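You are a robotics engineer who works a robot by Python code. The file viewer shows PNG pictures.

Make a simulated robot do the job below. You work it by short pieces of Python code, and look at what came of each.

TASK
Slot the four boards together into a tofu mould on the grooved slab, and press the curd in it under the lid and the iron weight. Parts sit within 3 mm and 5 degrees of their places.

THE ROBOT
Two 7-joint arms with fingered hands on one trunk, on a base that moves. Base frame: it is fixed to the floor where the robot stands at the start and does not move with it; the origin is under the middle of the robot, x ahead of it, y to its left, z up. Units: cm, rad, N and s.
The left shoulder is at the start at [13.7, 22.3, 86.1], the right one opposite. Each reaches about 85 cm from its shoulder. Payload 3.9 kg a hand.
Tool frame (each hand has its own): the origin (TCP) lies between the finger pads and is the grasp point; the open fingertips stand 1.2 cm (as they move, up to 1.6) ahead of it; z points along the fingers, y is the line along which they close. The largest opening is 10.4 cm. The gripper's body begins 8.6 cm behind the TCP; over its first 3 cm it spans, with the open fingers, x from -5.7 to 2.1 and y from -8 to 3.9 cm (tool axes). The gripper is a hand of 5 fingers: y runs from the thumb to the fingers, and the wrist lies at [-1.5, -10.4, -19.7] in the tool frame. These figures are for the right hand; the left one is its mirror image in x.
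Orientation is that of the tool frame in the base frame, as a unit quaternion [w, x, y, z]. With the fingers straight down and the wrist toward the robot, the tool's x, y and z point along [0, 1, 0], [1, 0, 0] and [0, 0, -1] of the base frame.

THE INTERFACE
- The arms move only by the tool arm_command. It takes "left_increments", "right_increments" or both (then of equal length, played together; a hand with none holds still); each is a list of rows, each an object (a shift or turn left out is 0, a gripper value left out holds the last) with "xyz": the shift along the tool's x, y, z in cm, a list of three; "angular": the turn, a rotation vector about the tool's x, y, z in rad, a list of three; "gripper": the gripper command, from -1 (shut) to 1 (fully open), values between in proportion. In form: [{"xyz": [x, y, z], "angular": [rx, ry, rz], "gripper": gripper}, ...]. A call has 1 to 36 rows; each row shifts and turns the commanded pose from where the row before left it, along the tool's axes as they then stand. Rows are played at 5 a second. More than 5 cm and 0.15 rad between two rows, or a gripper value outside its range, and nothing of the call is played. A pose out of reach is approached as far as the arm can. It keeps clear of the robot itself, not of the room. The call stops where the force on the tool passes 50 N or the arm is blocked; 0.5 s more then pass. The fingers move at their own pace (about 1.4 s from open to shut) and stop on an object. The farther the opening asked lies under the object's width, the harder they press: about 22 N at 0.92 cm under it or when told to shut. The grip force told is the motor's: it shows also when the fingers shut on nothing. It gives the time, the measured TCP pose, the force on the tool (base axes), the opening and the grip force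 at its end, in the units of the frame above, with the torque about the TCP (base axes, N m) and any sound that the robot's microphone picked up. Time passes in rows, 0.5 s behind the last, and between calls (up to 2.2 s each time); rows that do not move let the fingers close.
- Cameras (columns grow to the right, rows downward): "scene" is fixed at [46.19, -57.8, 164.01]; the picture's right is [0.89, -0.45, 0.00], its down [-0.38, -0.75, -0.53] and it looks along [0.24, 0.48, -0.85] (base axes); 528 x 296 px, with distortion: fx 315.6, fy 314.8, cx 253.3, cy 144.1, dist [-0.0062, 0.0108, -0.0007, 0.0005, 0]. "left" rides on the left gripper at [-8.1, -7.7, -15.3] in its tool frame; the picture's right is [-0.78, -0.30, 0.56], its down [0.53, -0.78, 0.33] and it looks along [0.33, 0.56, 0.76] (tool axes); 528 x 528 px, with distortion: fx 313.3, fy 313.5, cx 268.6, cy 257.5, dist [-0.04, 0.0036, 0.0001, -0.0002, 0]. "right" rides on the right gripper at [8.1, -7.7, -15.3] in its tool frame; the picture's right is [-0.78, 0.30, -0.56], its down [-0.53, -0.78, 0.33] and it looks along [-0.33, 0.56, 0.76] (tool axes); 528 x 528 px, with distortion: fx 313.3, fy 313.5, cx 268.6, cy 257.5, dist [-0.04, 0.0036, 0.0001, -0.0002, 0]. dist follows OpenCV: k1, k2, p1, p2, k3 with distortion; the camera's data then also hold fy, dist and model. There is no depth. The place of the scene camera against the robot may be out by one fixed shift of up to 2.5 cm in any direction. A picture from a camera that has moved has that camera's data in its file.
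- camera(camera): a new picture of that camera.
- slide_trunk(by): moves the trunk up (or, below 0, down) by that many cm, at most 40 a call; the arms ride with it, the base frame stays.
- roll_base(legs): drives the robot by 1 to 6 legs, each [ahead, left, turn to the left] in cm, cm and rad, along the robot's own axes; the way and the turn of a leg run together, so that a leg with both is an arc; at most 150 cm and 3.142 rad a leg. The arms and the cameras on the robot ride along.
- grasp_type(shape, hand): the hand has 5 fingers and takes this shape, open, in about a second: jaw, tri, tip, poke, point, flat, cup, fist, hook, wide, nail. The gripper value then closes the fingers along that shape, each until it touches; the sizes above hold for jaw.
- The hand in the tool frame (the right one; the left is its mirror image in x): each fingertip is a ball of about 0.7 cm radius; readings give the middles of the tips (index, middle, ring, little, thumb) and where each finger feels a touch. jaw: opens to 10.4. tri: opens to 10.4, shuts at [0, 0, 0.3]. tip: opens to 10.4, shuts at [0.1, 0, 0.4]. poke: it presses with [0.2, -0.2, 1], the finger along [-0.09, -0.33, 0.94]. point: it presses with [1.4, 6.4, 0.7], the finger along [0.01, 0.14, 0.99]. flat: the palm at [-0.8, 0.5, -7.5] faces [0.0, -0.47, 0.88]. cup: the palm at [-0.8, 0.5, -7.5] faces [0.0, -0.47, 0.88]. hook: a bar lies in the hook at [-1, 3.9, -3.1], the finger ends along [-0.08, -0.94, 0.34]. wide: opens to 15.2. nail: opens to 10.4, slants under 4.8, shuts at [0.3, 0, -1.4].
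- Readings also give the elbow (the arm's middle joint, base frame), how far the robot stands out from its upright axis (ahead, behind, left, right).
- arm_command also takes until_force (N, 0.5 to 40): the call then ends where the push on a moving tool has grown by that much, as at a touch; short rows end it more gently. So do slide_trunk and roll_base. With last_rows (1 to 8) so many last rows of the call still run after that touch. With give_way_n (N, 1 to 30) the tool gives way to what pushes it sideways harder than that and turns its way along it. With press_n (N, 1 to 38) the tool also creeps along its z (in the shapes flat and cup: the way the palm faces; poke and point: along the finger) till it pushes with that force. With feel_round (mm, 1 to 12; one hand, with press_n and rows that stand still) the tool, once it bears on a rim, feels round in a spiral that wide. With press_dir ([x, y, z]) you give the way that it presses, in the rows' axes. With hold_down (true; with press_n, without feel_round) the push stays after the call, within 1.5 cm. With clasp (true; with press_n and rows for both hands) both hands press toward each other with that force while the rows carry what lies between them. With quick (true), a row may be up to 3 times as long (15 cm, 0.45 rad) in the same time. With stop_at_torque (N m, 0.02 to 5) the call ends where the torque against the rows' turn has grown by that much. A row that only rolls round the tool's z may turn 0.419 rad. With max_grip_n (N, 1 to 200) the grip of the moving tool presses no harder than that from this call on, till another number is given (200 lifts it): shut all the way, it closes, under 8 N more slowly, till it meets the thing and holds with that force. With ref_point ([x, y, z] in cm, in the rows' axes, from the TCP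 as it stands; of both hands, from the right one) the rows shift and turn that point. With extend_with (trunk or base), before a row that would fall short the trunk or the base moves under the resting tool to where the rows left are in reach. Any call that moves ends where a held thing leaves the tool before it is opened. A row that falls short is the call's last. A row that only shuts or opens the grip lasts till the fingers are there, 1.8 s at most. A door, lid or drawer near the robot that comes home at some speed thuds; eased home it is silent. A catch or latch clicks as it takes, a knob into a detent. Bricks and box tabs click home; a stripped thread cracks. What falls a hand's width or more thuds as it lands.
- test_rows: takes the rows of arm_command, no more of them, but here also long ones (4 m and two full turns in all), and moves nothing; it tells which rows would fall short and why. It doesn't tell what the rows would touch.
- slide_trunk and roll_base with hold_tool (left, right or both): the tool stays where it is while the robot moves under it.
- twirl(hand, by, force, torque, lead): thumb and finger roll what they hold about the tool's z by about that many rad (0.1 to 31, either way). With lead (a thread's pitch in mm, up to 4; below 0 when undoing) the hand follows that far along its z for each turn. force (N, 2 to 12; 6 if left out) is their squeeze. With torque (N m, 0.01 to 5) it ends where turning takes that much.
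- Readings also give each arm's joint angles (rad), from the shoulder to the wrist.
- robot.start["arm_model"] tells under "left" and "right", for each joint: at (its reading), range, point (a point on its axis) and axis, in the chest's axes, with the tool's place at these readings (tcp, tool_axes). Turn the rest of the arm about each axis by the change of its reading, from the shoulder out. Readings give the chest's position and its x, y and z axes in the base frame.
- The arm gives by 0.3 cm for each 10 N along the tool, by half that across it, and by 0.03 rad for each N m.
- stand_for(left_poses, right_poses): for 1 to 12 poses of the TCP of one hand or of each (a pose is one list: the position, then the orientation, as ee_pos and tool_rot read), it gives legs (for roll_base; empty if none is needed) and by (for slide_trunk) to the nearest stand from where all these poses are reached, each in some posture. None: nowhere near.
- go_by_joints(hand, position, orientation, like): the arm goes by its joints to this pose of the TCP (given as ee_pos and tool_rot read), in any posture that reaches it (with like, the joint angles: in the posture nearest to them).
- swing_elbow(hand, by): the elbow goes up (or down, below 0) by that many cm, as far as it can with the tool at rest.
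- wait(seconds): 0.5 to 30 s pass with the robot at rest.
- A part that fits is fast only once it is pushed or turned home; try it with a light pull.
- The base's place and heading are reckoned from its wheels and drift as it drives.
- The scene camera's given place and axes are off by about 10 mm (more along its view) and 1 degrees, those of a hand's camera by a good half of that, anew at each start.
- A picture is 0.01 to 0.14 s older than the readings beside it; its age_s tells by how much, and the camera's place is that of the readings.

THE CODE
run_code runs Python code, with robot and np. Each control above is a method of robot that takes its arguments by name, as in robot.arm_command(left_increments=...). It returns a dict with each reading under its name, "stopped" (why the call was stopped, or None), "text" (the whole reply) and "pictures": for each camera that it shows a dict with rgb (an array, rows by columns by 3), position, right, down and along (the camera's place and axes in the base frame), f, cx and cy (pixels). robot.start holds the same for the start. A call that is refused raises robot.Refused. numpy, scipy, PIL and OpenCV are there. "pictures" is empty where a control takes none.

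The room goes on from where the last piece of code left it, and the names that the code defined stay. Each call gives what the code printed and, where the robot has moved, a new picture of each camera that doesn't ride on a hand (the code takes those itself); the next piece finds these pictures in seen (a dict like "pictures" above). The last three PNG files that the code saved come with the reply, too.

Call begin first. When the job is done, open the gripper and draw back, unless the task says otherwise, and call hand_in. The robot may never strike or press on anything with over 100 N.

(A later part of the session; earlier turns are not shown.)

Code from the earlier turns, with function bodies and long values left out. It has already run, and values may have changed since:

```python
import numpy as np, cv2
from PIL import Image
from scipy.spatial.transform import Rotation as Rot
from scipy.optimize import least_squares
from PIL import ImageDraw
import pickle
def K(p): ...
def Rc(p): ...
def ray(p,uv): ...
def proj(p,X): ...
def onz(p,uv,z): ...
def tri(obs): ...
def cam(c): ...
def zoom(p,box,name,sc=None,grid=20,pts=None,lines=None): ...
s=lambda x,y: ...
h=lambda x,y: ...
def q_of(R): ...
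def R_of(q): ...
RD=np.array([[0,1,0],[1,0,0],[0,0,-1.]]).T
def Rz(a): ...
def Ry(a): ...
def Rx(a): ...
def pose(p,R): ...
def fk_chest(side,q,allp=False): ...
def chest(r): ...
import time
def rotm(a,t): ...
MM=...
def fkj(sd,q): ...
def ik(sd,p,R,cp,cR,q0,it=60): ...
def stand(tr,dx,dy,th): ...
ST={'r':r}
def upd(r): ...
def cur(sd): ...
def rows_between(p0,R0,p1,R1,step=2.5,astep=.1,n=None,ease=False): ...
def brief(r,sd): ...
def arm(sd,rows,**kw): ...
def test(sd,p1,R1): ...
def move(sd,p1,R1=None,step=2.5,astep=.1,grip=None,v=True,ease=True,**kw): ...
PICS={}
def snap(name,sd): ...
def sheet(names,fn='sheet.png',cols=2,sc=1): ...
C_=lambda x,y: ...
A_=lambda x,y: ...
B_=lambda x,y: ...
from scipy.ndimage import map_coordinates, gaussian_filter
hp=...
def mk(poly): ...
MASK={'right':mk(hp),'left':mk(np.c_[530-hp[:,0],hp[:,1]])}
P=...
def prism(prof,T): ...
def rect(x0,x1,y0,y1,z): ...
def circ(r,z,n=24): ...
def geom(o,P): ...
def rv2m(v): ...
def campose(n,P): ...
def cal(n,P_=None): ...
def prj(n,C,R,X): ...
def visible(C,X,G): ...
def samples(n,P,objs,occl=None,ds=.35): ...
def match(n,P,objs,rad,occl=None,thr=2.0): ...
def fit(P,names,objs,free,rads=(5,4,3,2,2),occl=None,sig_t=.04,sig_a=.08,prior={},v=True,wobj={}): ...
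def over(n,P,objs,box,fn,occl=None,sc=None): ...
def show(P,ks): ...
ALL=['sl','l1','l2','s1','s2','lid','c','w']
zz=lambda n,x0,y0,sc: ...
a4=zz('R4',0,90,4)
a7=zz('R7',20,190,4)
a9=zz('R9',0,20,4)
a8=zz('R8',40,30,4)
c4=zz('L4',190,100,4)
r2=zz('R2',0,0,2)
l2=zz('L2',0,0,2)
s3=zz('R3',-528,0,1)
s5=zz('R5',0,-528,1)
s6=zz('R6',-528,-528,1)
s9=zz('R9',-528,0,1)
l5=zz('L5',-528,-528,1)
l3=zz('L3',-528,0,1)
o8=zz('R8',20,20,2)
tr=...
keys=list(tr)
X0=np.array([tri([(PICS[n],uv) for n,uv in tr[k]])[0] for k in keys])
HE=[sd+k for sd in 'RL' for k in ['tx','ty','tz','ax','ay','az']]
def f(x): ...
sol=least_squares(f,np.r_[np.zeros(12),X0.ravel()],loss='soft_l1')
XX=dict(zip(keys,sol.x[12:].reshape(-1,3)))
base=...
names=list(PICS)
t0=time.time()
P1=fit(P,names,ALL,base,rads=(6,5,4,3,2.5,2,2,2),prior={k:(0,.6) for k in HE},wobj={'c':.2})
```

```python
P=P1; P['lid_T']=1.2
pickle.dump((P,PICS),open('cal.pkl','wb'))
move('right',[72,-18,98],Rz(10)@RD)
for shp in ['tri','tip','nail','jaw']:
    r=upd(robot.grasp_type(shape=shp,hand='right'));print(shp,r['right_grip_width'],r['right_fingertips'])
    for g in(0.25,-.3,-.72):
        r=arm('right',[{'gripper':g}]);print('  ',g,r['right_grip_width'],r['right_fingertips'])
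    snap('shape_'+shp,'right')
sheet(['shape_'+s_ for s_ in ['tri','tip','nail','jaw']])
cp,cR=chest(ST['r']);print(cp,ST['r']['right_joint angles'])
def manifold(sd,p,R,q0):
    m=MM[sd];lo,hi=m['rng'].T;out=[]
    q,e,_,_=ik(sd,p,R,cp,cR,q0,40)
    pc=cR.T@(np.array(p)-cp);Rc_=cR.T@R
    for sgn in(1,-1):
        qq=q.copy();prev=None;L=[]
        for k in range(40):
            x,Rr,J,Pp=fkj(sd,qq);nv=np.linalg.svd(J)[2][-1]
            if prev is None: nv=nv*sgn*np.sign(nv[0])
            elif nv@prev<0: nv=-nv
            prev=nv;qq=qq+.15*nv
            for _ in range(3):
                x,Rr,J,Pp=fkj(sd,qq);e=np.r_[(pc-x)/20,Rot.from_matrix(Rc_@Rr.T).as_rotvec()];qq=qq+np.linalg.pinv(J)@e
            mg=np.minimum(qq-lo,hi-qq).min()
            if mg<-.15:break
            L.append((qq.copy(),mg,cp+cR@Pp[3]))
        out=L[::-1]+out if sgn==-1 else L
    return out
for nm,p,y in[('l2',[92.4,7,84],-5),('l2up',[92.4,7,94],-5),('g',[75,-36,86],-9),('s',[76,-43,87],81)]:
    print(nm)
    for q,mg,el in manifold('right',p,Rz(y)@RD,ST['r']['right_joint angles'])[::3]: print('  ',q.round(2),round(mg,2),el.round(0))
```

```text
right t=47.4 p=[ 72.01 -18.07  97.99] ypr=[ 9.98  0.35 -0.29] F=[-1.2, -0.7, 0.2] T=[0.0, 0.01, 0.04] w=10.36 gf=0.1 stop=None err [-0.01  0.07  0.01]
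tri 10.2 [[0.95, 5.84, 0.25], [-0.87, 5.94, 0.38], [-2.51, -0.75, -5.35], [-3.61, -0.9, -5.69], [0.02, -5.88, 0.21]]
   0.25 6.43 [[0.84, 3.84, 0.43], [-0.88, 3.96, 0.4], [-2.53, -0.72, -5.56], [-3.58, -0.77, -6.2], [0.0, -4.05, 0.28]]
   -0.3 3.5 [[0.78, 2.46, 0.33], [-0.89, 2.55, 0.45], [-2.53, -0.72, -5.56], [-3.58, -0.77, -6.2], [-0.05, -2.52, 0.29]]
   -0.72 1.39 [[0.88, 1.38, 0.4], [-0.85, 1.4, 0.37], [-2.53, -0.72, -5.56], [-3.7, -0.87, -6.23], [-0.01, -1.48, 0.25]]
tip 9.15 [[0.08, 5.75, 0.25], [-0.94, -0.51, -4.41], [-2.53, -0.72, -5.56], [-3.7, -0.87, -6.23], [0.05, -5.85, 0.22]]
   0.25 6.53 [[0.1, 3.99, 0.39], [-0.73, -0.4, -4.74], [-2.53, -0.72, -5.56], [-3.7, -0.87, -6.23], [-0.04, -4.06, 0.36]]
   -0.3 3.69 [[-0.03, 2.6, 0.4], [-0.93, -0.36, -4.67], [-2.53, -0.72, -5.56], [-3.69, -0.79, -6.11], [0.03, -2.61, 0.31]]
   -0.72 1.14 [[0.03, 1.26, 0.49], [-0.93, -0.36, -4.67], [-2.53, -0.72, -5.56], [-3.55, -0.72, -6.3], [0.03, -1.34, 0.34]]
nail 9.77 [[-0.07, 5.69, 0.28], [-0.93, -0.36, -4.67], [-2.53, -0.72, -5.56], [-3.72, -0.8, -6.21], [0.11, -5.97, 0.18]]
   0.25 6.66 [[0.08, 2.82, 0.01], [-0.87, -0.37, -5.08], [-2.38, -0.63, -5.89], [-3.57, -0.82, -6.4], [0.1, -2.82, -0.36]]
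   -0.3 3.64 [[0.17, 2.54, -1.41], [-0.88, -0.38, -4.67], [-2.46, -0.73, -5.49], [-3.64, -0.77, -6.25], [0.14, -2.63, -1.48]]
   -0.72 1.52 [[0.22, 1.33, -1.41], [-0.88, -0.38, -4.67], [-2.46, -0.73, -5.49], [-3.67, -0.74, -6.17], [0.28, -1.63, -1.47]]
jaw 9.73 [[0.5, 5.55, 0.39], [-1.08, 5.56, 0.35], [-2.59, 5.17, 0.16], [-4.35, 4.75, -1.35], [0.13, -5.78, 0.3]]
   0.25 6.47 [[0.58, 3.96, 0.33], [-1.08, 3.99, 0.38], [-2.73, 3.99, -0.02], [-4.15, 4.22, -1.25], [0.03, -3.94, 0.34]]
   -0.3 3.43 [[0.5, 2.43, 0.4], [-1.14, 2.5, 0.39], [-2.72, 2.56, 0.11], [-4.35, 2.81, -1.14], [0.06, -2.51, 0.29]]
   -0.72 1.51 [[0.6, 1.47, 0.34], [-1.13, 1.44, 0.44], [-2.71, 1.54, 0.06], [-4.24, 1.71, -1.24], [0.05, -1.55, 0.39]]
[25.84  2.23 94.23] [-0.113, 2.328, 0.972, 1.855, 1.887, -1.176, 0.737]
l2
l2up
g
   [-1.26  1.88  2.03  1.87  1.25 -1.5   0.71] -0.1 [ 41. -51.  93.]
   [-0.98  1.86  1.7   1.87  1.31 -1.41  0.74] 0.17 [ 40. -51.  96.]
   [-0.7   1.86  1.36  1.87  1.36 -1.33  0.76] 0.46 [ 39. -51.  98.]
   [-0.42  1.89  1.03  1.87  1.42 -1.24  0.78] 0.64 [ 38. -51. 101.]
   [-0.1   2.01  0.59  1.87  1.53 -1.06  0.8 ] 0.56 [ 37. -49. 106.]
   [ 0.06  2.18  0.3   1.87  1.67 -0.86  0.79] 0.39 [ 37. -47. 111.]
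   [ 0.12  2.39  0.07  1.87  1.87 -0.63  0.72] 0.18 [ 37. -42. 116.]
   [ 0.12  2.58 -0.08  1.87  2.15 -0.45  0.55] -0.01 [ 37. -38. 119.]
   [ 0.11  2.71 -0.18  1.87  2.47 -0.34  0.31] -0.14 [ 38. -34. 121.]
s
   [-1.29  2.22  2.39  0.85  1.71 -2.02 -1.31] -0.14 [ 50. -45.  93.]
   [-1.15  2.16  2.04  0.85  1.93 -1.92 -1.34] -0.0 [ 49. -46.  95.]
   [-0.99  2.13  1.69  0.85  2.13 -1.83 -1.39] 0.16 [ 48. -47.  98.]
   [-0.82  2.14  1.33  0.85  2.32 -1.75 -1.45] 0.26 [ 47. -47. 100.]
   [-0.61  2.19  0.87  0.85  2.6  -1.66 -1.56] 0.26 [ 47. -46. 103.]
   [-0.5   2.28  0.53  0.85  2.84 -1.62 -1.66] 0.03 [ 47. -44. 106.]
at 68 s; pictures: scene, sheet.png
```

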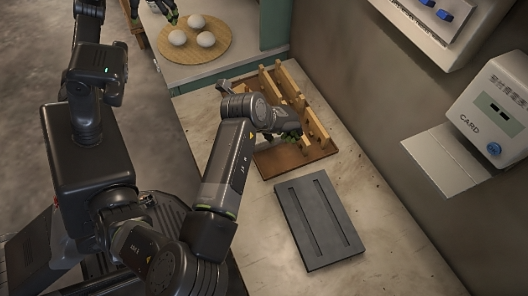

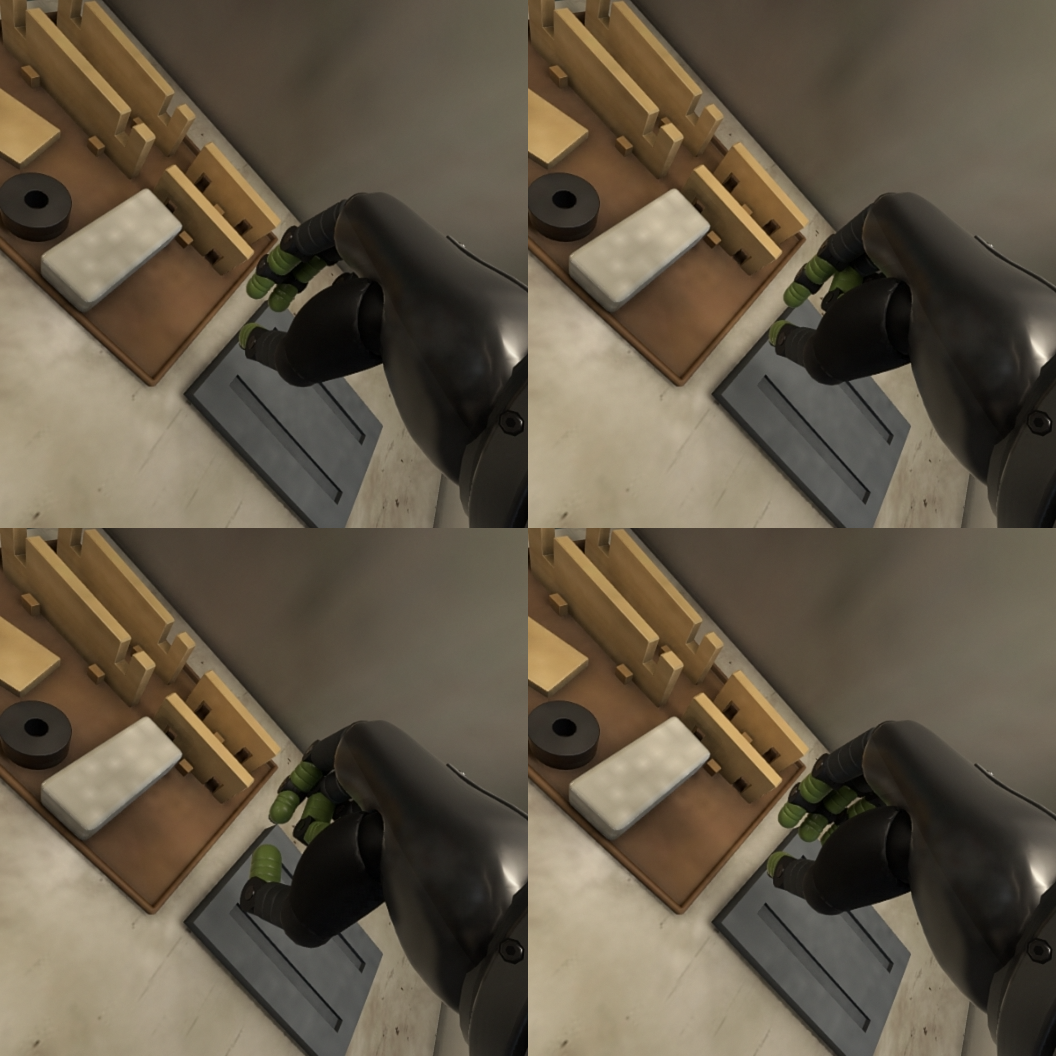

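```python
for k in [k for k in PICS if k.startswith('shape_')]: PICS[k]['skip']=True
qB=[2.2,.8,-1.5,1.6,1.4,-1.4,.7]
for nm,p,y in[('l2',[92.4,7,84],-5),('l2up',[92.4,7,94],-5),('g',[75,-36,86],-9),('gup',[75,-36,94],-9),('s',[74,-43.6,86],81),('sup',[74,-43.6,94],81),('s2',[76.4,-29.4,94],81),('s-',[74,-43.6,86],-99),('s2-',[76.4,-29.4,86],-99),('curd',[75.8,-7.5,83],85),('now',[72,-18,98],10)]:
    print(nm)
    for q,mg,el in manifold('right',p,Rz(y)@RD,qB)[::3]: 
        if mg>0: print('  ',q.round(2),round(mg,2),el.round(0))
```

```text
l2
   [ 1.72 -0.4  -0.23  0.78 -0.18 -1.6   0.51] 0.0 [59. -7. 89.]
   [ 1.77 -0.29 -0.52  0.78  0.12 -1.6   0.64] 0.11 [ 60. -10.  90.]
   [ 1.84 -0.2  -0.8   0.78  0.43 -1.57  0.76] 0.2 [ 61. -12.  92.]
   [ 1.94 -0.13 -1.09  0.78  0.72 -1.5   0.87] 0.27 [ 62. -14.  94.]
   [ 2.05 -0.09 -1.39  0.78  1.01 -1.4   0.95] 0.31 [ 61. -15.  97.]
   [ 2.21 -0.09 -1.78  0.78  1.4  -1.24  1.02] 0.31 [ 61. -15. 102.]
   [ 2.32 -0.13 -2.07  0.78  1.7  -1.11  1.02] 0.27 [ 59. -14. 105.]
   [ 2.42 -0.2  -2.35  0.78  2.01 -1.    0.98] 0.2 [ 58. -12. 107.]
l2up
   [ 2.09 -0.36 -0.41  0.43  0.16 -1.57  0.57] 0.04 [ 59.  -8. 100.]
   [ 2.13 -0.31 -0.71  0.43  0.48 -1.55  0.64] 0.1 [ 59.  -9. 101.]
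   [ 2.18 -0.26 -1.02  0.43  0.79 -1.51  0.7 ] 0.14 [ 59. -10. 102.]
   [ 2.24 -0.24 -1.32  0.43  1.11 -1.45  0.74] 0.17 [ 59. -10. 103.]
   [ 2.34 -0.23 -1.73  0.43  1.53 -1.36  0.76] 0.17 [ 58. -11. 105.]
   [ 2.4  -0.25 -2.03  0.43  1.85 -1.28  0.75] 0.15 [ 57. -10. 107.]
   [ 2.46 -0.29 -2.33  0.43  2.17 -1.22  0.72] 0.11 [ 57.  -9. 108.]
g
   [ 1.29  0.83 -0.15  1.87  0.83 -1.98  0.43] 0.03 [ 48. -44.  81.]
   [ 1.38  1.03 -0.39  1.87  1.02 -1.8   0.57] 0.21 [ 45. -48.  86.]
   [ 1.57  1.17 -0.7   1.87  1.15 -1.64  0.66] 0.37 [ 43. -50.  90.]
   [ 1.82  1.25 -1.03  1.87  1.24 -1.52  0.7 ] 0.48 [ 41. -51.  93.]
   [ 2.1   1.28 -1.36  1.87  1.3  -1.43  0.73] 0.57 [ 40. -51.  95.]
   [ 2.47  1.28 -1.81  1.87  1.37 -1.32  0.76] 0.49 [ 39. -51.  98.]
   [ 2.75  1.24 -2.15  1.87  1.43 -1.23  0.78] 0.22 [ 38. -50. 101.]
gup
   [ 1.67  0.95 -0.46  1.74  1.04 -1.97  0.52] 0.04 [ 49. -46.  90.]
   [ 1.85  1.08 -0.77  1.74  1.2  -1.81  0.6 ] 0.2 [ 46. -48.  93.]
   [ 2.09  1.16 -1.1   1.74  1.31 -1.68  0.64] 0.33 [ 44. -49.  96.]
   [ 2.44  1.2  -1.54  1.74  1.43 -1.54  0.67] 0.47 [ 41. -50. 100.]
   [ 2.7   1.18 -1.88  1.74  1.51 -1.43  0.68] 0.27 [ 40. -50. 103.]
   [ 2.95  1.13 -2.22  1.74  1.61 -1.31  0.69] 0.02 [ 38. -49. 106.]
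s
   [ 1.79  1.02 -0.78  0.97  1.8  -1.99 -1.28] 0.02 [ 48. -47.  92.]
   [ 1.96  1.08 -1.13  0.97  1.99 -1.88 -1.32] 0.12 [ 46. -48.  94.]
   [ 2.22  1.1  -1.6   0.97  2.21 -1.77 -1.39] 0.24 [ 45. -48.  98.]
   [ 2.41  1.08 -1.96  0.97  2.38 -1.7  -1.46] 0.31 [ 45. -48. 100.]
   [ 2.59  1.03 -2.31  0.97  2.57 -1.63 -1.54] 0.26 [ 44. -47. 103.]
sup
   [ 2.34  0.98 -1.53  0.77  2.16 -1.96 -1.35] 0.05 [ 48. -46. 101.]
   [ 2.54  0.95 -2.    0.77  2.43 -1.86 -1.44] 0.15 [ 46. -46. 104.]
   [ 2.67  0.9  -2.35  0.77  2.65 -1.8  -1.53] 0.2 [ 46. -45. 107.]
s2
   [ 1.9   0.79 -0.71  1.15  1.79 -1.97 -0.86] 0.03 [ 53. -42.  94.]
   [ 2.05  0.87 -1.05  1.15  1.99 -1.84 -0.91] 0.17 [ 51. -44.  97.]
   [ 2.3   0.92 -1.5   1.15  2.23 -1.69 -1.  ] 0.32 [ 49. -45. 101.]
   [ 2.49  0.91 -1.85  1.15  2.41 -1.59 -1.08] 0.41 [ 48. -45. 104.]
   [ 2.67  0.85 -2.18  1.15  2.6  -1.51 -1.19] 0.26 [ 47. -44. 108.]
   [ 2.8   0.76 -2.5   1.15  2.83 -1.45 -1.32] 0.04 [ 46. -42. 111.]
s-
   [ 2.74  0.85 -2.41  1.52  1.54 -1.8   2.11] 0.15 [ 46. -44. 108.]
s2-
   [ 2.55  0.6  -2.15  1.49  1.67 -1.93  2.38] 0.08 [ 53. -37. 109.]
   [ 2.76  0.43 -2.54  1.49  1.92 -1.67  2.32] 0.03 [ 51. -33. 114.]
curd
   [ 1.46  0.27 -0.39  1.54  1.31 -1.95 -0.57] 0.05 [ 59. -28.  80.]
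   [ 1.56  0.45 -0.65  1.54  1.53 -1.74 -0.54] 0.27 [ 58. -33.  84.]
   [ 1.72  0.58 -0.93  1.54  1.72 -1.54 -0.55] 0.47 [ 57. -37.  88.]
   [ 1.9   0.66 -1.23  1.54  1.91 -1.36 -0.6 ] 0.65 [ 56. -39.  93.]
   [ 2.17  0.69 -1.64  1.54  2.16 -1.15 -0.7 ] 0.7 [ 55. -39.  99.]
   [ 2.37  0.66 -1.93  1.54  2.38 -1.03 -0.82] 0.48 [ 54. -38. 104.]
   [ 2.53  0.58 -2.2   1.54  2.63 -0.93 -0.98] 0.23 [ 53. -37. 108.]
now
   [ 1.99  0.74 -0.78  1.85  1.32 -1.95  0.76] 0.06 [ 54. -41.  96.]
   [ 2.2   0.85 -1.07  1.86  1.46 -1.76  0.8 ] 0.25 [ 51. -43. 100.]
   [ 2.51  0.91 -1.5   1.86  1.62 -1.53  0.8 ] 0.45 [ 47. -45. 105.]
   [ 2.76  0.9  -1.82  1.86  1.73 -1.37  0.79] 0.21 [ 44. -44. 109.]
at 68 s; pictures: none, as the robot has not moved
```

```python
move('right',[64,-38,98],Rz(0)@RD)
cp,cR=chest(ST['r']);q0=np.array(ST['r']['right_joint angles']);print(q0)
mf=manifold('right',[64,-38,98],RD,qB);qT=max(mf,key=lambda t:t[1])[0];print(qT)
for f_ in np.linspace(0,1,9):
    x,R,J,Pp=fkj('right',q0+(qT-q0)*f_);print((cp+cR@x).round(1),(cp+cR@Pp[5]).round(1),(cp+cR@Pp[3]).round(1),(cR@R)[:,2].round(2))
```

```text
right t=70.9 p=[ 64.25 -38.07  97.91] ypr=[ 0.32 -0.    0.65] F=[0.4, -1.5, -0.4] T=[-0.02, -0.02, 0.03] w=1.52 gf=0.1 stop=None err [-0.25  0.07  0.09]
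[ 0.211  1.772  0.852  1.904  1.731 -1.569  0.482]
[ 2.627  1.409 -1.475  1.904  1.632 -1.713  0.499]
[ 63.9 -37.9  98.1] [ 53.4 -39.6 117.8] [ 31.5 -51.9 100.7] [ 0.    0.01 -1.  ]
[ 62.6 -40.3  97.7] [ 51.9 -41.9 117.2] [ 29.8 -52.3  99.3] [ 0.01  0.04 -1.  ]
[ 61.9 -41.7  96.8] [ 51.1 -43.8 116.3] [ 28.9 -52.6  97.6] [ 0.01  0.08 -1.  ]
[ 61.7 -42.1  95.9] [ 50.9 -44.8 115.3] [ 29.1 -52.8  95.9] [ 0.01  0.12 -0.99]
[ 62.1 -41.6  95.3] [ 51.4 -45.  114.7] [ 30.  -52.8  94.7] [ 0.01  0.14 -0.99]
[ 62.8 -40.6  95.2] [ 52.2 -44.4 114.5] [ 31.3 -52.8  94.2] [ 0.    0.15 -0.99]
[ 63.4 -39.4  95.6] [ 53.  -43.  115.1] [ 32.8 -52.6  94.6] [-0.    0.12 -0.99]
[ 63.9 -38.4  96.6] [ 53.5 -41.3 116.2] [ 34.  -52.4  95.9] [-0.    0.07 -1.  ]
[ 64. -38.  98.] [ 53.6 -39.5 117.7] [ 34.5 -52.1  97.8] [-0. -0. -1.]
at 71 s; pictures: scene
```

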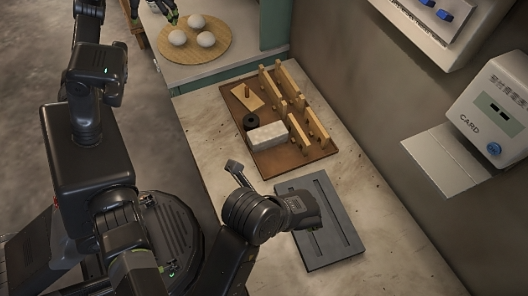

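```python
r=upd(robot.go_by_joints(hand='right',position=[64,-38,98],orientation=q_of(RD),like=[float(v) for v in qT]));print(brief(r,'right'),r['right_joint angles'])
r=arm('right',[{'gripper':1}])
views=[('R20',[68,-38,93],Rz(-9)@Ry(-25)@RD),('R21',[72,-36,92],Rz(-9)@Rx(-22)@RD),('R22',[74,-20,96],Rz(10)@Rx(25)@RD),('R23',[82,-6,95],Rz(10)@Ry(-20)@RD),('R24',[83,2,95],Rz(-5)@RD)]
for n,p,R in views:
    t=test('right',p,R)
    if not t.startswith('every'): print(n,t); continue
    move('right',p,R);snap(n,'right'); print(ST['r']['right_joint angles'],ST['r']['right_elbow'],ST['r']['chest position'])
sheet([n for n,_,_ in views if n in PICS],cols=3)
```

```text
right t=76.2 p=[ 64.06 -38.03  98.35] ypr=[-0.16 -0.41  0.08] F=[-0.6, -0.8, 1.5] T=[-0.01, -0.06, -0.03] w=1.52 gf=0.1 stop=None [2.002, 1.395, -0.859, 1.939, 1.55, -1.768, 0.511]
right t=79.6 p=[ 67.96 -38.17  93.13] ypr=[ -8.88 -25.05   0.31] F=[0.5, 0.9, 0.3] T=[-0.02, 0.04, -0.03] w=10.38 gf=0.1 stop=None err [ 0.04  0.17 -0.13]
[1.799, 1.684, -0.986, 2.292, 1.126, -1.155, 0.857] [27.02, -52.91, 95.4] [25.14, 1.95, 95.54]
right t=81.8 p=[ 71.98 -35.76  91.82] ypr=[ -9.34  -0.02 -22.25] F=[-0.3, 0.7, 0.0] T=[0.02, 0.02, -0.01] w=10.38 gf=0.0 stop=None err [ 0.02 -0.24  0.18]
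[1.955, 1.087, -1.068, 1.965, 1.023, -1.93, 0.63] [45.37, -48.26, 96.22] [25.17, 2.08, 95.52]
right t=84.6 p=[ 74.01 -20.04  96.1 ] ypr=[10.19  0.25 24.78] F=[-0.6, 0.6, -0.4] T=[-0.02, 0.04, -0.02] w=10.38 gf=0.1 stop=None err [-0.01  0.04 -0.1 ]
[1.815, 0.983, -0.784, 1.78, 1.593, -1.525, 0.756] [48.11, -46.72, 93.96] [25.28, 2.14, 95.39]
right t=87.9 p=[82.03 -6.09 95.16] ypr=[ 10.12 -20.04   0.11] F=[0.1, 0.3, 0.6] T=[-0.02, -0.02, -0.02] w=10.38 gf=0.1 stop=None err [-0.03  0.09 -0.16]
[1.997, 0.562, -1.094, 1.843, 0.901, -1.527, 0.965] [57.65, -36.23, 96.13] [25.83, 2.11, 94.31]
right t=90.1 p=[82.9   1.99 94.97] ypr=[-5.11 -0.25 -0.23] F=[-0.2, 0.8, 0.4] T=[0.06, -0.02, 0.01] w=10.38 gf=0.1 stop=None err [0.1  0.01 0.03]
[2.183, 0.164, -1.241, 1.302, 1.1, -1.754, 1.11] [60.38, -23.67, 102.2] [25.8, 2.21, 94.4]
at 90 s; pictures: scene, sheet.png
```

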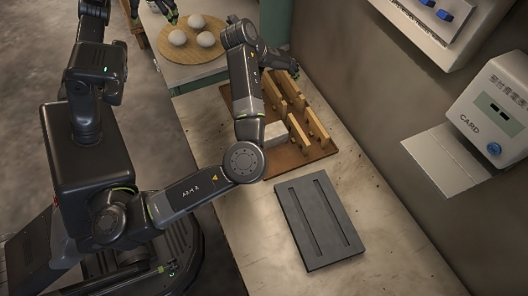

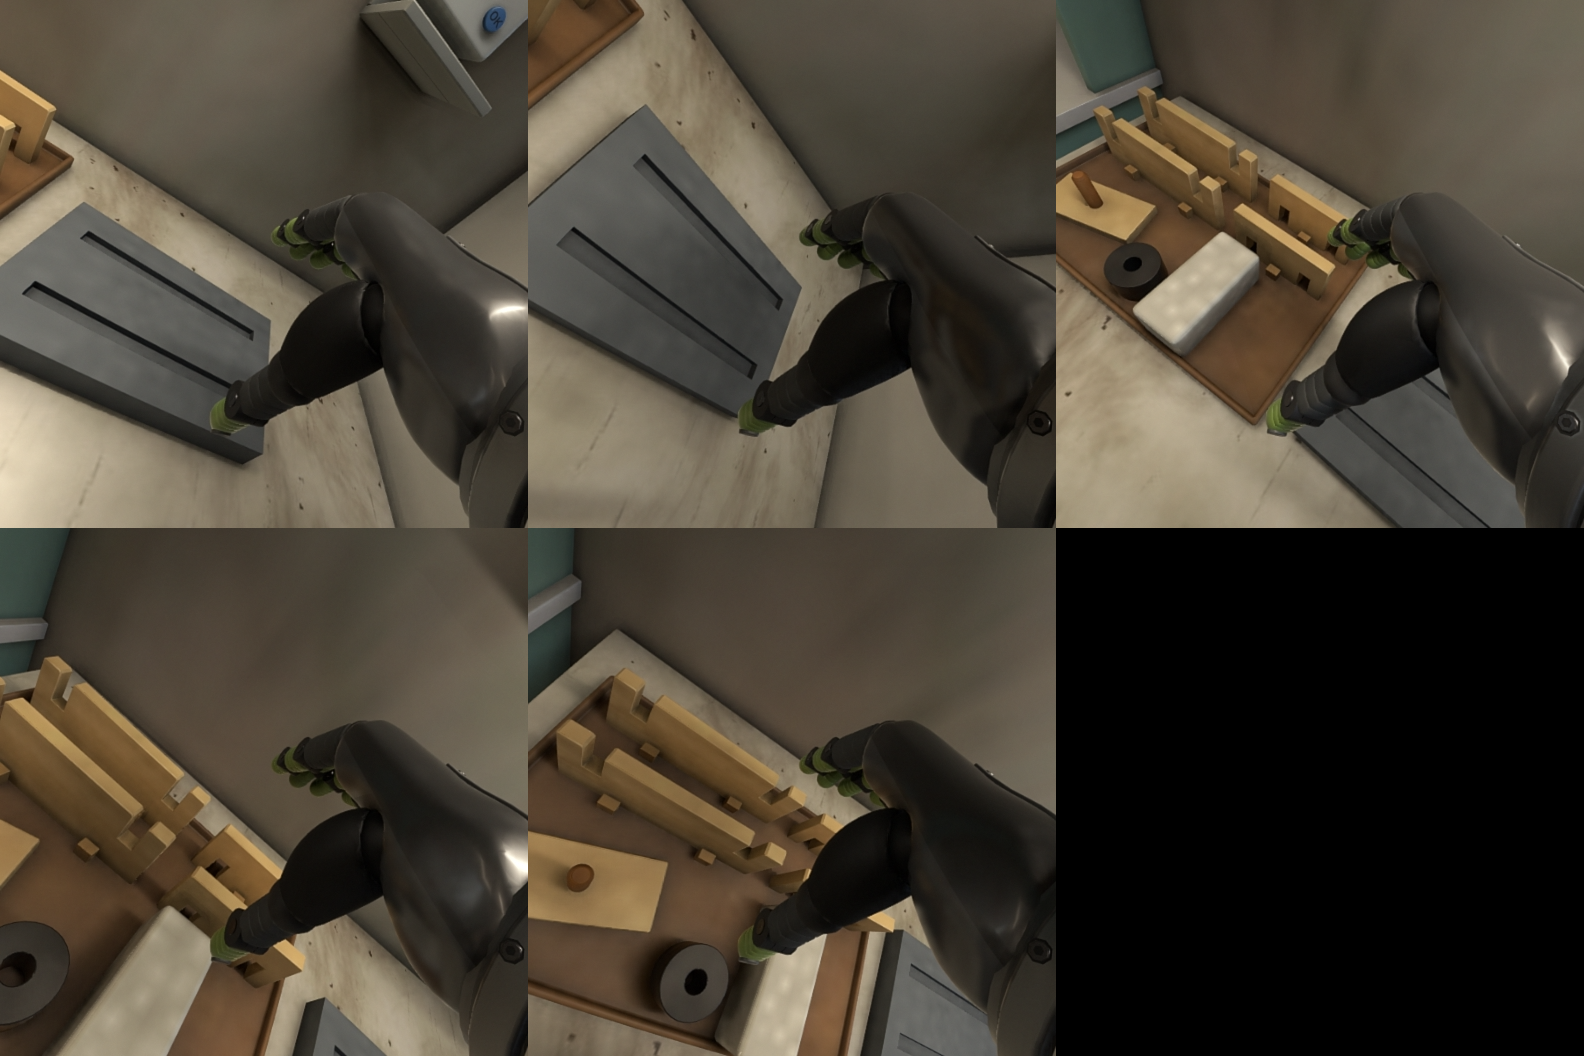

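```python
import warnings; warnings.filterwarnings('ignore')
names=[n for n in PICS if not PICS[n].get('skip')]
base=[k for k in base if k!='lid_T']
P1=fit(P,names,ALL,base,rads=(5,4,3,2,2),prior={k:(0,.6) for k in HE},wobj={'c':.2},sig_t=.06,sig_a=.1)
show(P1,base)
for n in names: print(n,np.array([P1[n+q+k] for q in('_t','_a') for k in 'xyz']))
over('R24',P1,ALL,(0,110,330,528),'a.png',sc=3)
```

```text
rad 5 n 15831 med 0.153
rad 4 n 15810 med 0.145
rad 3 n 15747 med 0.14
rad 2 n 15495 med 0.134
rad 2 n 15455 med 0.135
sl_x=75.29±0.04 sl_y=-36.53±0.04 sl_yaw=-9.39±0.07 sl_z=80.91±0.09 sl_L=25.03±0.03 sl_W=15.99±0.02 g_s=7.82±0.01 g_L=20.24±0.03 g_w=1.55±0.01 g_d=0.76±0.01 T=1.41±0.01 lL=19.90±0.03 lH=7.68±0.02 l_s=14.41±0.03 l_w=1.64±0.01 l_d=3.59±0.02 sL=12.92±0.02 sH=6.88±0.02 s_s=7.81±0.02 s_w=1.58±0.01 s_d=3.57±0.02 tz=78.58±0.10 l1_x=85.98±0.05 l1_y=7.56±0.05 l1_yaw=-4.96±0.07 l2_x=92.46±0.06 l2_y=6.99±0.06 l2_yaw=-5.00±0.08 s1_x=84.31±0.04 s1_y=-11.90±0.04 s1_yaw=-4.96±0.09 s2_x=90.77±0.05 s2_y=-12.46±0.04 s2_yaw=-4.93±0.10 lid_x=78.36±0.05 lid_y=11.44±0.06 lid_yaw=9.90±0.11 lid_z=79.86±0.10 lid_L=12.57±0.03 lid_W=5.96±0.01 peg_h=5.17±0.05 c_x=75.88±0.04 c_y=-7.50±0.04 c_yaw=84.99±0.17 c_z=83.59±0.10 c_L=12.18±0.04 c_W=5.62±0.02 w_x=74.13±0.05 w_y=0.22±0.04 w_z=82.12±0.10 w_R=2.77±0.01 w_r=0.92±0.01 Ltx=0.20±0.08 Lty=0.20±0.07 Ltz=-0.48±0.08 Lax=0.35±0.08 Lay=-0.03±0.08 Laz=0.64±0.07 Rtx=0.36±0.06 Rty=0.17±0.05 Rtz=-0.11±0.07 Rax=-0.01±0.05 Ray=0.06±0.05 Raz=0.77±0.06
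L2 [-0.01   0.011  0.029 -0.02   0.013  0.065]
R2 [ 0.024 -0.001  0.031 -0.089  0.025 -0.027]
L3 [ 0.028 -0.024 -0.054  0.001  0.016 -0.012]
L4 [ 0.015  0.033 -0.026  0.028  0.014  0.001]
L5 [-0.057  0.01   0.053 -0.    -0.044 -0.036]
R3 [-0.078  0.03   0.016  0.105  0.082  0.023]
R4 [ 0.107 -0.001 -0.038  0.036 -0.051  0.02 ]
R5 [-0.03   0.025 -0.01   0.066  0.022  0.049]
R6 [ 0.022  0.086  0.059 -0.061 -0.008 -0.042]
R7 [-0.087 -0.045  0.084 -0.053 -0.04  -0.06 ]
R8 [-0.017 -0.03  -0.064  0.035 -0.026 -0.001]
R9 [ 0.047  0.056  0.02  -0.07  -0.021  0.053]
R13 [ 0.035 -0.041  0.035 -0.017 -0.09  -0.006]
R20 [-0.015  0.016 -0.04   0.114  0.054  0.024]
R21 [ 0.006 -0.055 -0.022 -0.047 -0.015  0.01 ]
R22 [ 0.014 -0.027 -0.012 -0.054  0.016  0.044]
R23 [ 0.011 -0.047  0.015  0.019 -0.049 -0.083]
R24 [-0.017  0.004 -0.078  0.015  0.102  0.018]
at 90 s; pictures: a.png
```

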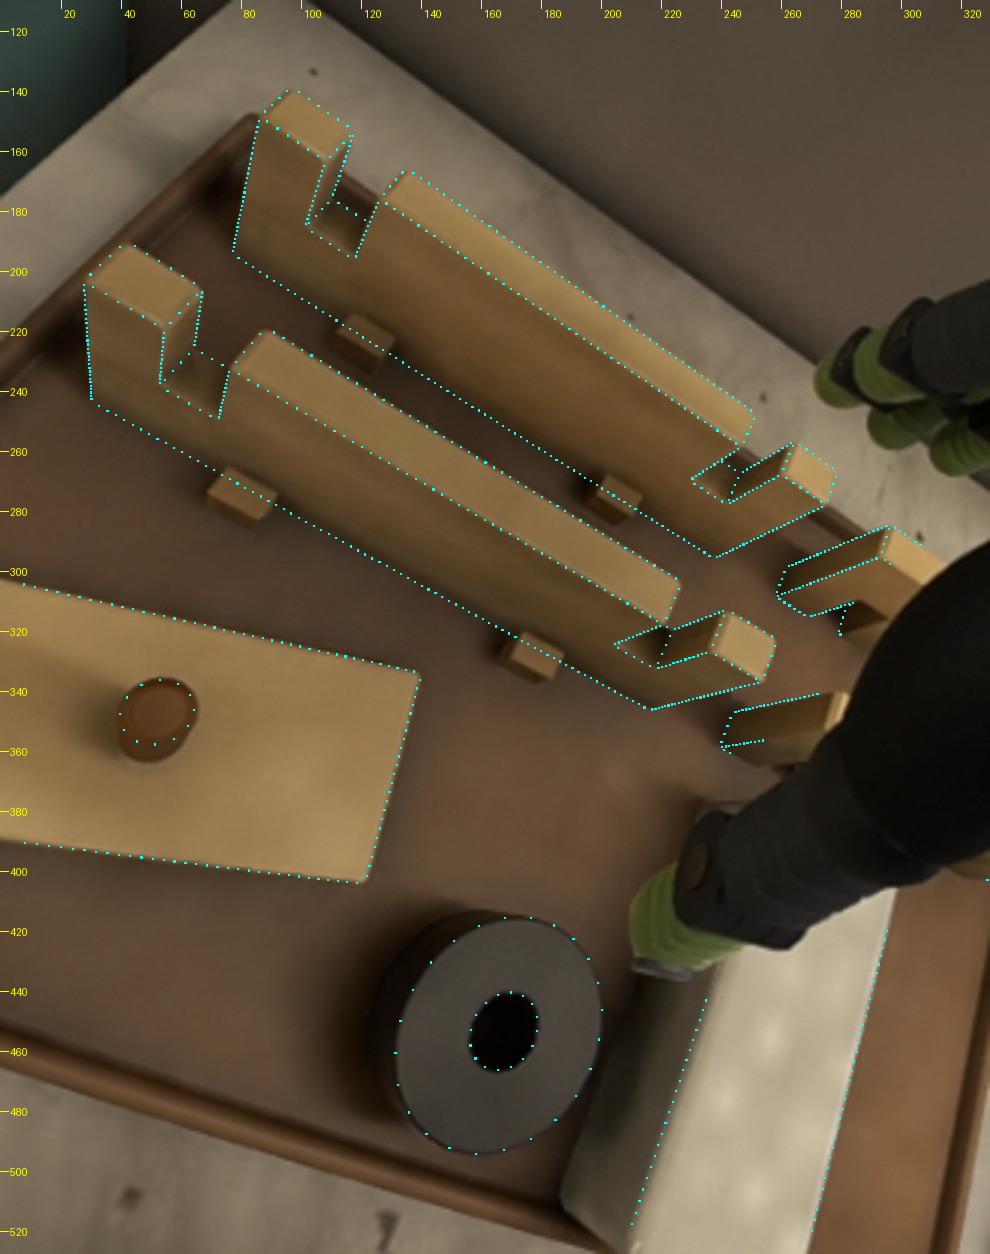

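```python
P=P1
P0=dict(P); pickle.dump((P,PICS),open('cal.pkl','wb'))
hc=np.array([(246,270),(258,245),(283,218),(345,188),(390,188),(528,277),(528,528),(453,528),(448,490),(408,442),(383,374),(340,382),(300,392),(278,380),(258,366),(236,356),(233,330),(248,318),(246,300)])
MASK['rc']=mk(hc)
gw=lambda w:float(np.clip(w/10.4*2-1,-1,1))
def objR(o,P_=None): return geom(o,P_ or P)[2]
Rg=Rz(P['l1_yaw'])@RD
pg=np.array([P['l1_x'],P['l1_y'],84.3])
move('right',pg+[0,0,5],Rg,grip=gw(4))
move('right',pg,Rg,step=1.2,until_force=5)
snap('G1','right')['mask']=MASK['rc']
print(ST['r']['text'])
over('G1',P,ALL,(0,0,528,528),'a.png',sc=2)
```

```text
right t=91.9 p=[86.21  7.58 89.27] ypr=[-5.27 -0.08  0.08] F=[-0.5, 0.1, 0.3] T=[0.02, 0.01, 0.0] w=3.99 gf=0.0 stop=None err [-0.23 -0.02  0.03]
right t=94.4 p=[85.83  7.51 84.33] ypr=[-4.62  0.08  0.08] F=[0.6, -0.3, -0.4] T=[-0.03, 0.01, 0.02] w=4.05 gf=0.1 stop=None err [ 0.15  0.05 -0.03]
time: 94.4
left_ee_pos: [58.14, 29.98, 105.93]
left_tool_rot: [0.001, 0.867, 0.499, -0.002]
left_force: [0.3, 0.2, 0.3]
left_ft_torque: [-0.01, 0.03, 0.01]
left_grip_width: 10.37
left_grip_force: 0.1
left_shape: jaw
left_fingertips: [[-0.7, 5.81, 0.34], [1.13, 5.92, 0.33], [2.71, 5.92, 0.07], [4.29, 5.74, -1.91], [0.01, -5.86, 0.22]]
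left_joint angles: [2.361, 1.098, -0.827, 1.883, 1.943, -1.943, 0.485]
left_elbow: [43.47, 53.05, 100.87]
right_ee_pos: [85.83, 7.51, 84.33]
right_tool_rot: [-0.001, 0.735, 0.678, 0.0]
right_force: [0.6, -0.3, -0.4]
right_ft_torque: [-0.03, 0.01, 0.02]
right_grip_width: 4.05
right_grip_force: 0.1
right_shape: jaw
right_fingertips: [[0.66, 2.76, 0.36], [-1.02, 2.73, 0.22], [-2.67, 2.84, 0.02], [-4.28, 2.98, -1.19], [0.01, -2.85, 0.3]]
right_joint angles: [2.028, 0.038, -1.349, 1.201, 0.977, -1.585, 1.175]
right_elbow: [61.91, -19.5, 96.58]
right joints allow a turn about the tool's z of: [0.873, -1.745]
trunk travel left (down, up): [-7.6, 31.5]
robot x, y, heading: [18.49, 1.91, 0.005]
stands out: [73.6, 45.1, 58.7, 28.5]
chest position: [25.89, 2.17, 94.28]
chest axes: [[0.9376, -0.0014, -0.3478], [0.0009, 1.0, -0.0019], [0.3478, 0.0014, 0.9376]]
at 94 s; pictures: scene, a.png
```

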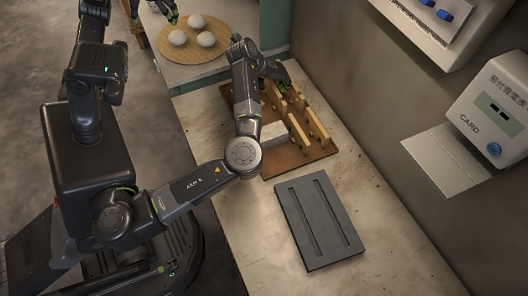

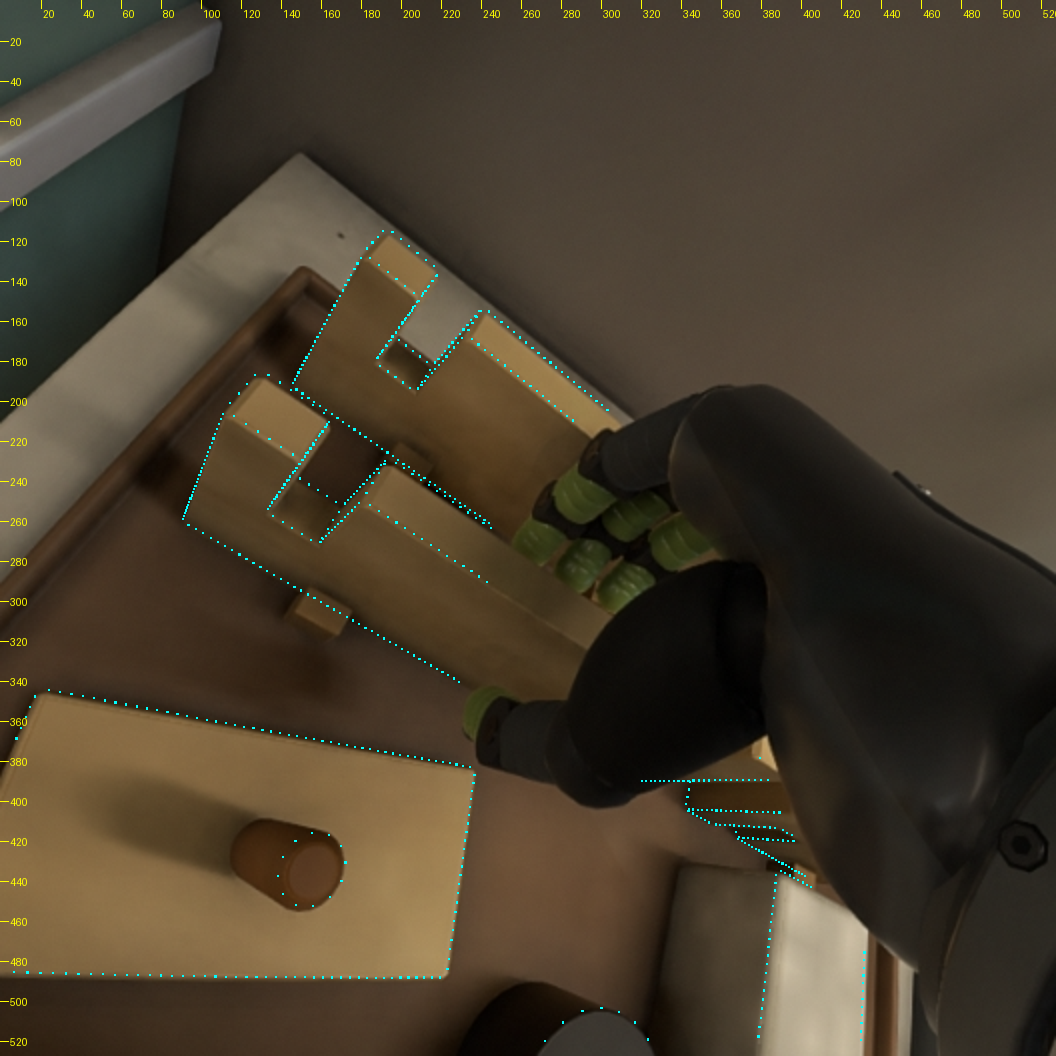

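```python
CT={}
for sd in('right','left'):
    ts=[];Rs=[]
    for n,p in PICS.items():
        if p['side']==sd:
            tp=np.array(p['rd'][sd+'_ee_pos']);tR=R_of(p['rd'][sd+'_tool_rot']);ts.append(tR.T@(p['position']-tp));Rs.append(Rc(p)@tR)
    R_=Rot.from_matrix(Rs).mean().as_matrix();t_=np.mean(ts,0);s_=sd[0].upper()
    CT[sd]=(t_+R_.T@np.array([P[s_+'t'+k] for k in'xyz']),rv2m(np.radians([P[s_+'a'+k] for k in'xyz']))@R_);print(sd,t_,CT[sd][0])
def toolpose(n,P_):
    C,R=campose(n,P_);t,Rt=CT[PICS[n]['side']];tR=R.T@Rt;return C-tR@t,tR
def ypr(R): return Rot.from_matrix(R@RD.T).as_euler('ZYX',degrees=True).round(2)
def rel(sd,d=(0,0,0),rv=(0,0,0),n=1,about=None,settle=0,**kw):
    # base-frame shift d and rotation vector rv (deg), optionally about a base point
    p,R=cur(sd);Q=rv2m(np.radians(rv));d=np.array(d,float)
    if about is not None: d=d+(Q@(p-about)-(p-about))
    rows=rows_between(p,R,p+d,Q@R,n=n)+[{}]*settle
    r=arm(sd,rows,**kw);print(brief(r,sd));return r
Q=fit(P,['G1'],['l1','l2','lid'],[],rads=(4,3,2),occl=ALL,sig_t=.1,sig_a=.15,v=False)
tp,tR=toolpose('G1',Q);print(tp,ypr(tR))
rel('right',pg-tp,Rot.from_matrix(Rg@tR.T).as_rotvec(degrees=True))
r=arm('right',[{'gripper':-1}],max_grip_n=14);r=arm('right',[{},{},{}]);print(r['text'])
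snap('G2','right')['mask']=MASK['rc']
over('G2',P,ALL,(0,0,528,528),'a.png',sc=2)
```

```text
right [  8.146  -7.617 -15.305] [  7.81   -7.704 -15.53 ]
left [ -8.014  -7.676 -15.25 ] [ -8.227  -8.158 -15.438]
[85.838  7.707 84.332] [-4.71  0.05 -0.01]
right t=94.8 p=[86.07  7.5  84.26] ypr=[-5.19  0.15 -0.17] F=[0.2, 0.6, 1.0] T=[0.0, 0.02, 0.03] w=4.05 gf=0.0 stop=None
time: 97.3
left_ee_pos: [58.13, 29.99, 105.93]
left_tool_rot: [0.001, 0.867, 0.499, -0.002]
left_force: [0.4, 0.2, -0.2]
left_mean force: [0.08, -0.12, -0.08]
left_ft_torque: [-0.03, -0.01, 0.03]
left_grip_width: 10.37
left_grip_force: 0.0
left_shape: jaw
left_fingertips: [[-0.7, 5.81, 0.34], [1.13, 5.92, 0.33], [2.71, 5.92, 0.07], [4.29, 5.74, -1.91], [0.01, -5.86, 0.22]]
left_joint angles: [2.361, 1.098, -0.827, 1.883, 1.943, -1.943, 0.485]
left_elbow: [43.47, 53.05, 100.87]
right_ee_pos: [86.05, 7.54, 84.28]
right_tool_rot: [0.0, 0.738, 0.675, -0.002]
right_force: [-0.1, 0.7, -0.2]
right_mean force: [0.35, 0.0, 0.3]
right_ft_torque: [-0.02, 0.04, 0.11]
right_grip_width: 0.77
right_grip_force: 13.3
right_shape: jaw
right_fingertips: [[0.57, 0.91, 0.34], [-1.24, 0.82, 0.35], [-2.85, 1.04, -0.21], [-4.31, 0.71, -1.15], [-0.02, -1.52, 0.33]]
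right_touch: [[0.56, 0.47, 0.52], [-1.1, 0.44, 0.39], [-2.85, 0.31, 0.03], [-4.34, 0.28, -1.22], [0.08, -1.07, 0.35]]
right_joint angles: [2.028, 0.037, -1.349, 1.196, 0.976, -1.587, 1.175]
right_elbow: [61.91, -19.5, 96.58]
right joints allow a turn about the tool's z of: [0.873, -1.745]
trunk travel left (down, up): [-7.6, 31.5]
robot x, y, heading: [18.49, 1.91, 0.005]
stands out: [72.4, 45.1, 58.7, 28.5]
chest position: [25.88, 2.17, 94.28]
chest axes: [[0.9376, -0.0014, -0.3477], [0.0008, 1.0, -0.0019], [0.3477, 0.0015, 0.9376]]
at 97 s; pictures: scene, a.png
```

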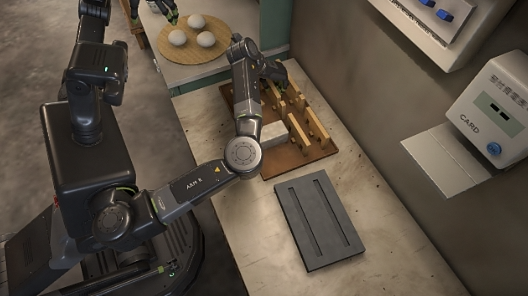

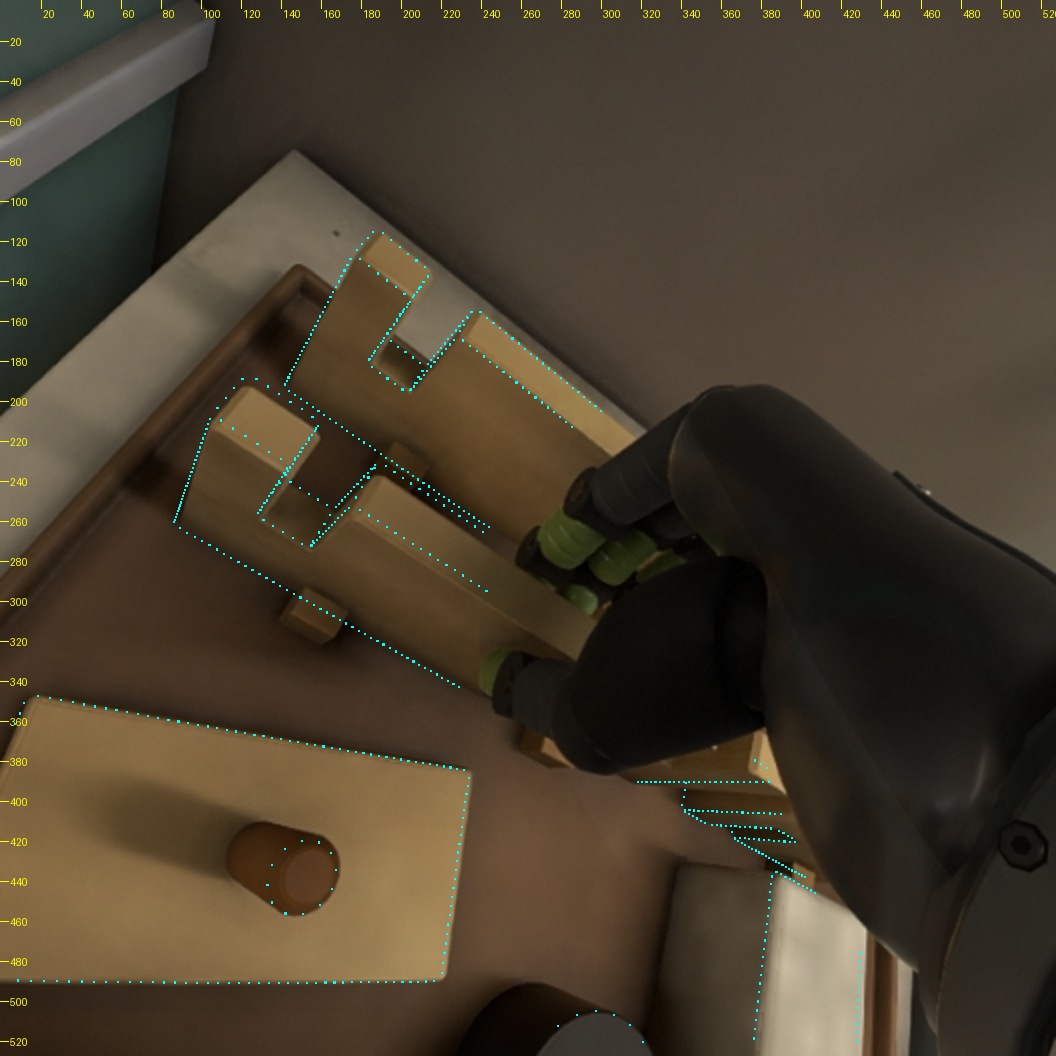

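```python
r=rel('right',[0,0,2.4],n=6,settle=2);print(r['right_fingertips'],r.get('right_touch'),r.get('right_mean force'))
snap('G3','right')['mask']=MASK['rc']
def fitobj(P,names,o,others,rads=(10,8,6,4,3,2,2),dof=('x','y','z','yaw','rx','ry'),occl=None,init={},sig_t=.08,sig_a=.12,extra=[]):
    Q=dict(P);Q.update(init)
    zk=o+('_dz' if o+'_dz' in Q else '_z')
    fr=[zk if k=='z' else o+'_'+k for k in dof]+extra
    return fit(Q,names,[o]+others,fr,rads=rads,occl=occl,sig_t=sig_t,sig_a=sig_a,v=False),fr
Q,fr=fitobj(P,['G3'],'l1',['l2','lid','w'],occl=ALL,init={'l1_dz':2.4,'l1_ry':-2.5})
show(Q,fr);tp,tR=toolpose('G3',Q);print(tp,ypr(tR))
over('G3',Q,ALL,(40,100,340,420),'a.png')
```

```text
right t=99.0 p=[85.92  7.44 86.63] ypr=[-5.19  0.15 -0.17] F=[0.2, 0.7, -0.3] T=[0.01, -0.04, 0.0] w=0.77 gf=13.8 stop=None
[[0.53, 0.8, 0.46], [-1.1, 0.89, 0.34], [-2.75, 0.92, -0.12], [-4.22, 0.55, -1.28], [-0.02, -1.52, 0.33]] [[0.59, 0.52, 0.41], [-1.08, 0.42, 0.44], None, [-4.3, 0.11, -1.31], [0.01, -1.04, 0.21]] [-0.18, 0.29, -0.59]
l1_x=85.94±0.02 l1_y=7.50±0.02 l1_dz=2.25±0.05 l1_yaw=-9.04±0.11 l1_rx=-1.14±0.21 l1_ry=-1.82±0.17
[85.899  7.652 86.643] [-5.2   0.06 -0.04]
at 99 s; pictures: scene, a.png
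```

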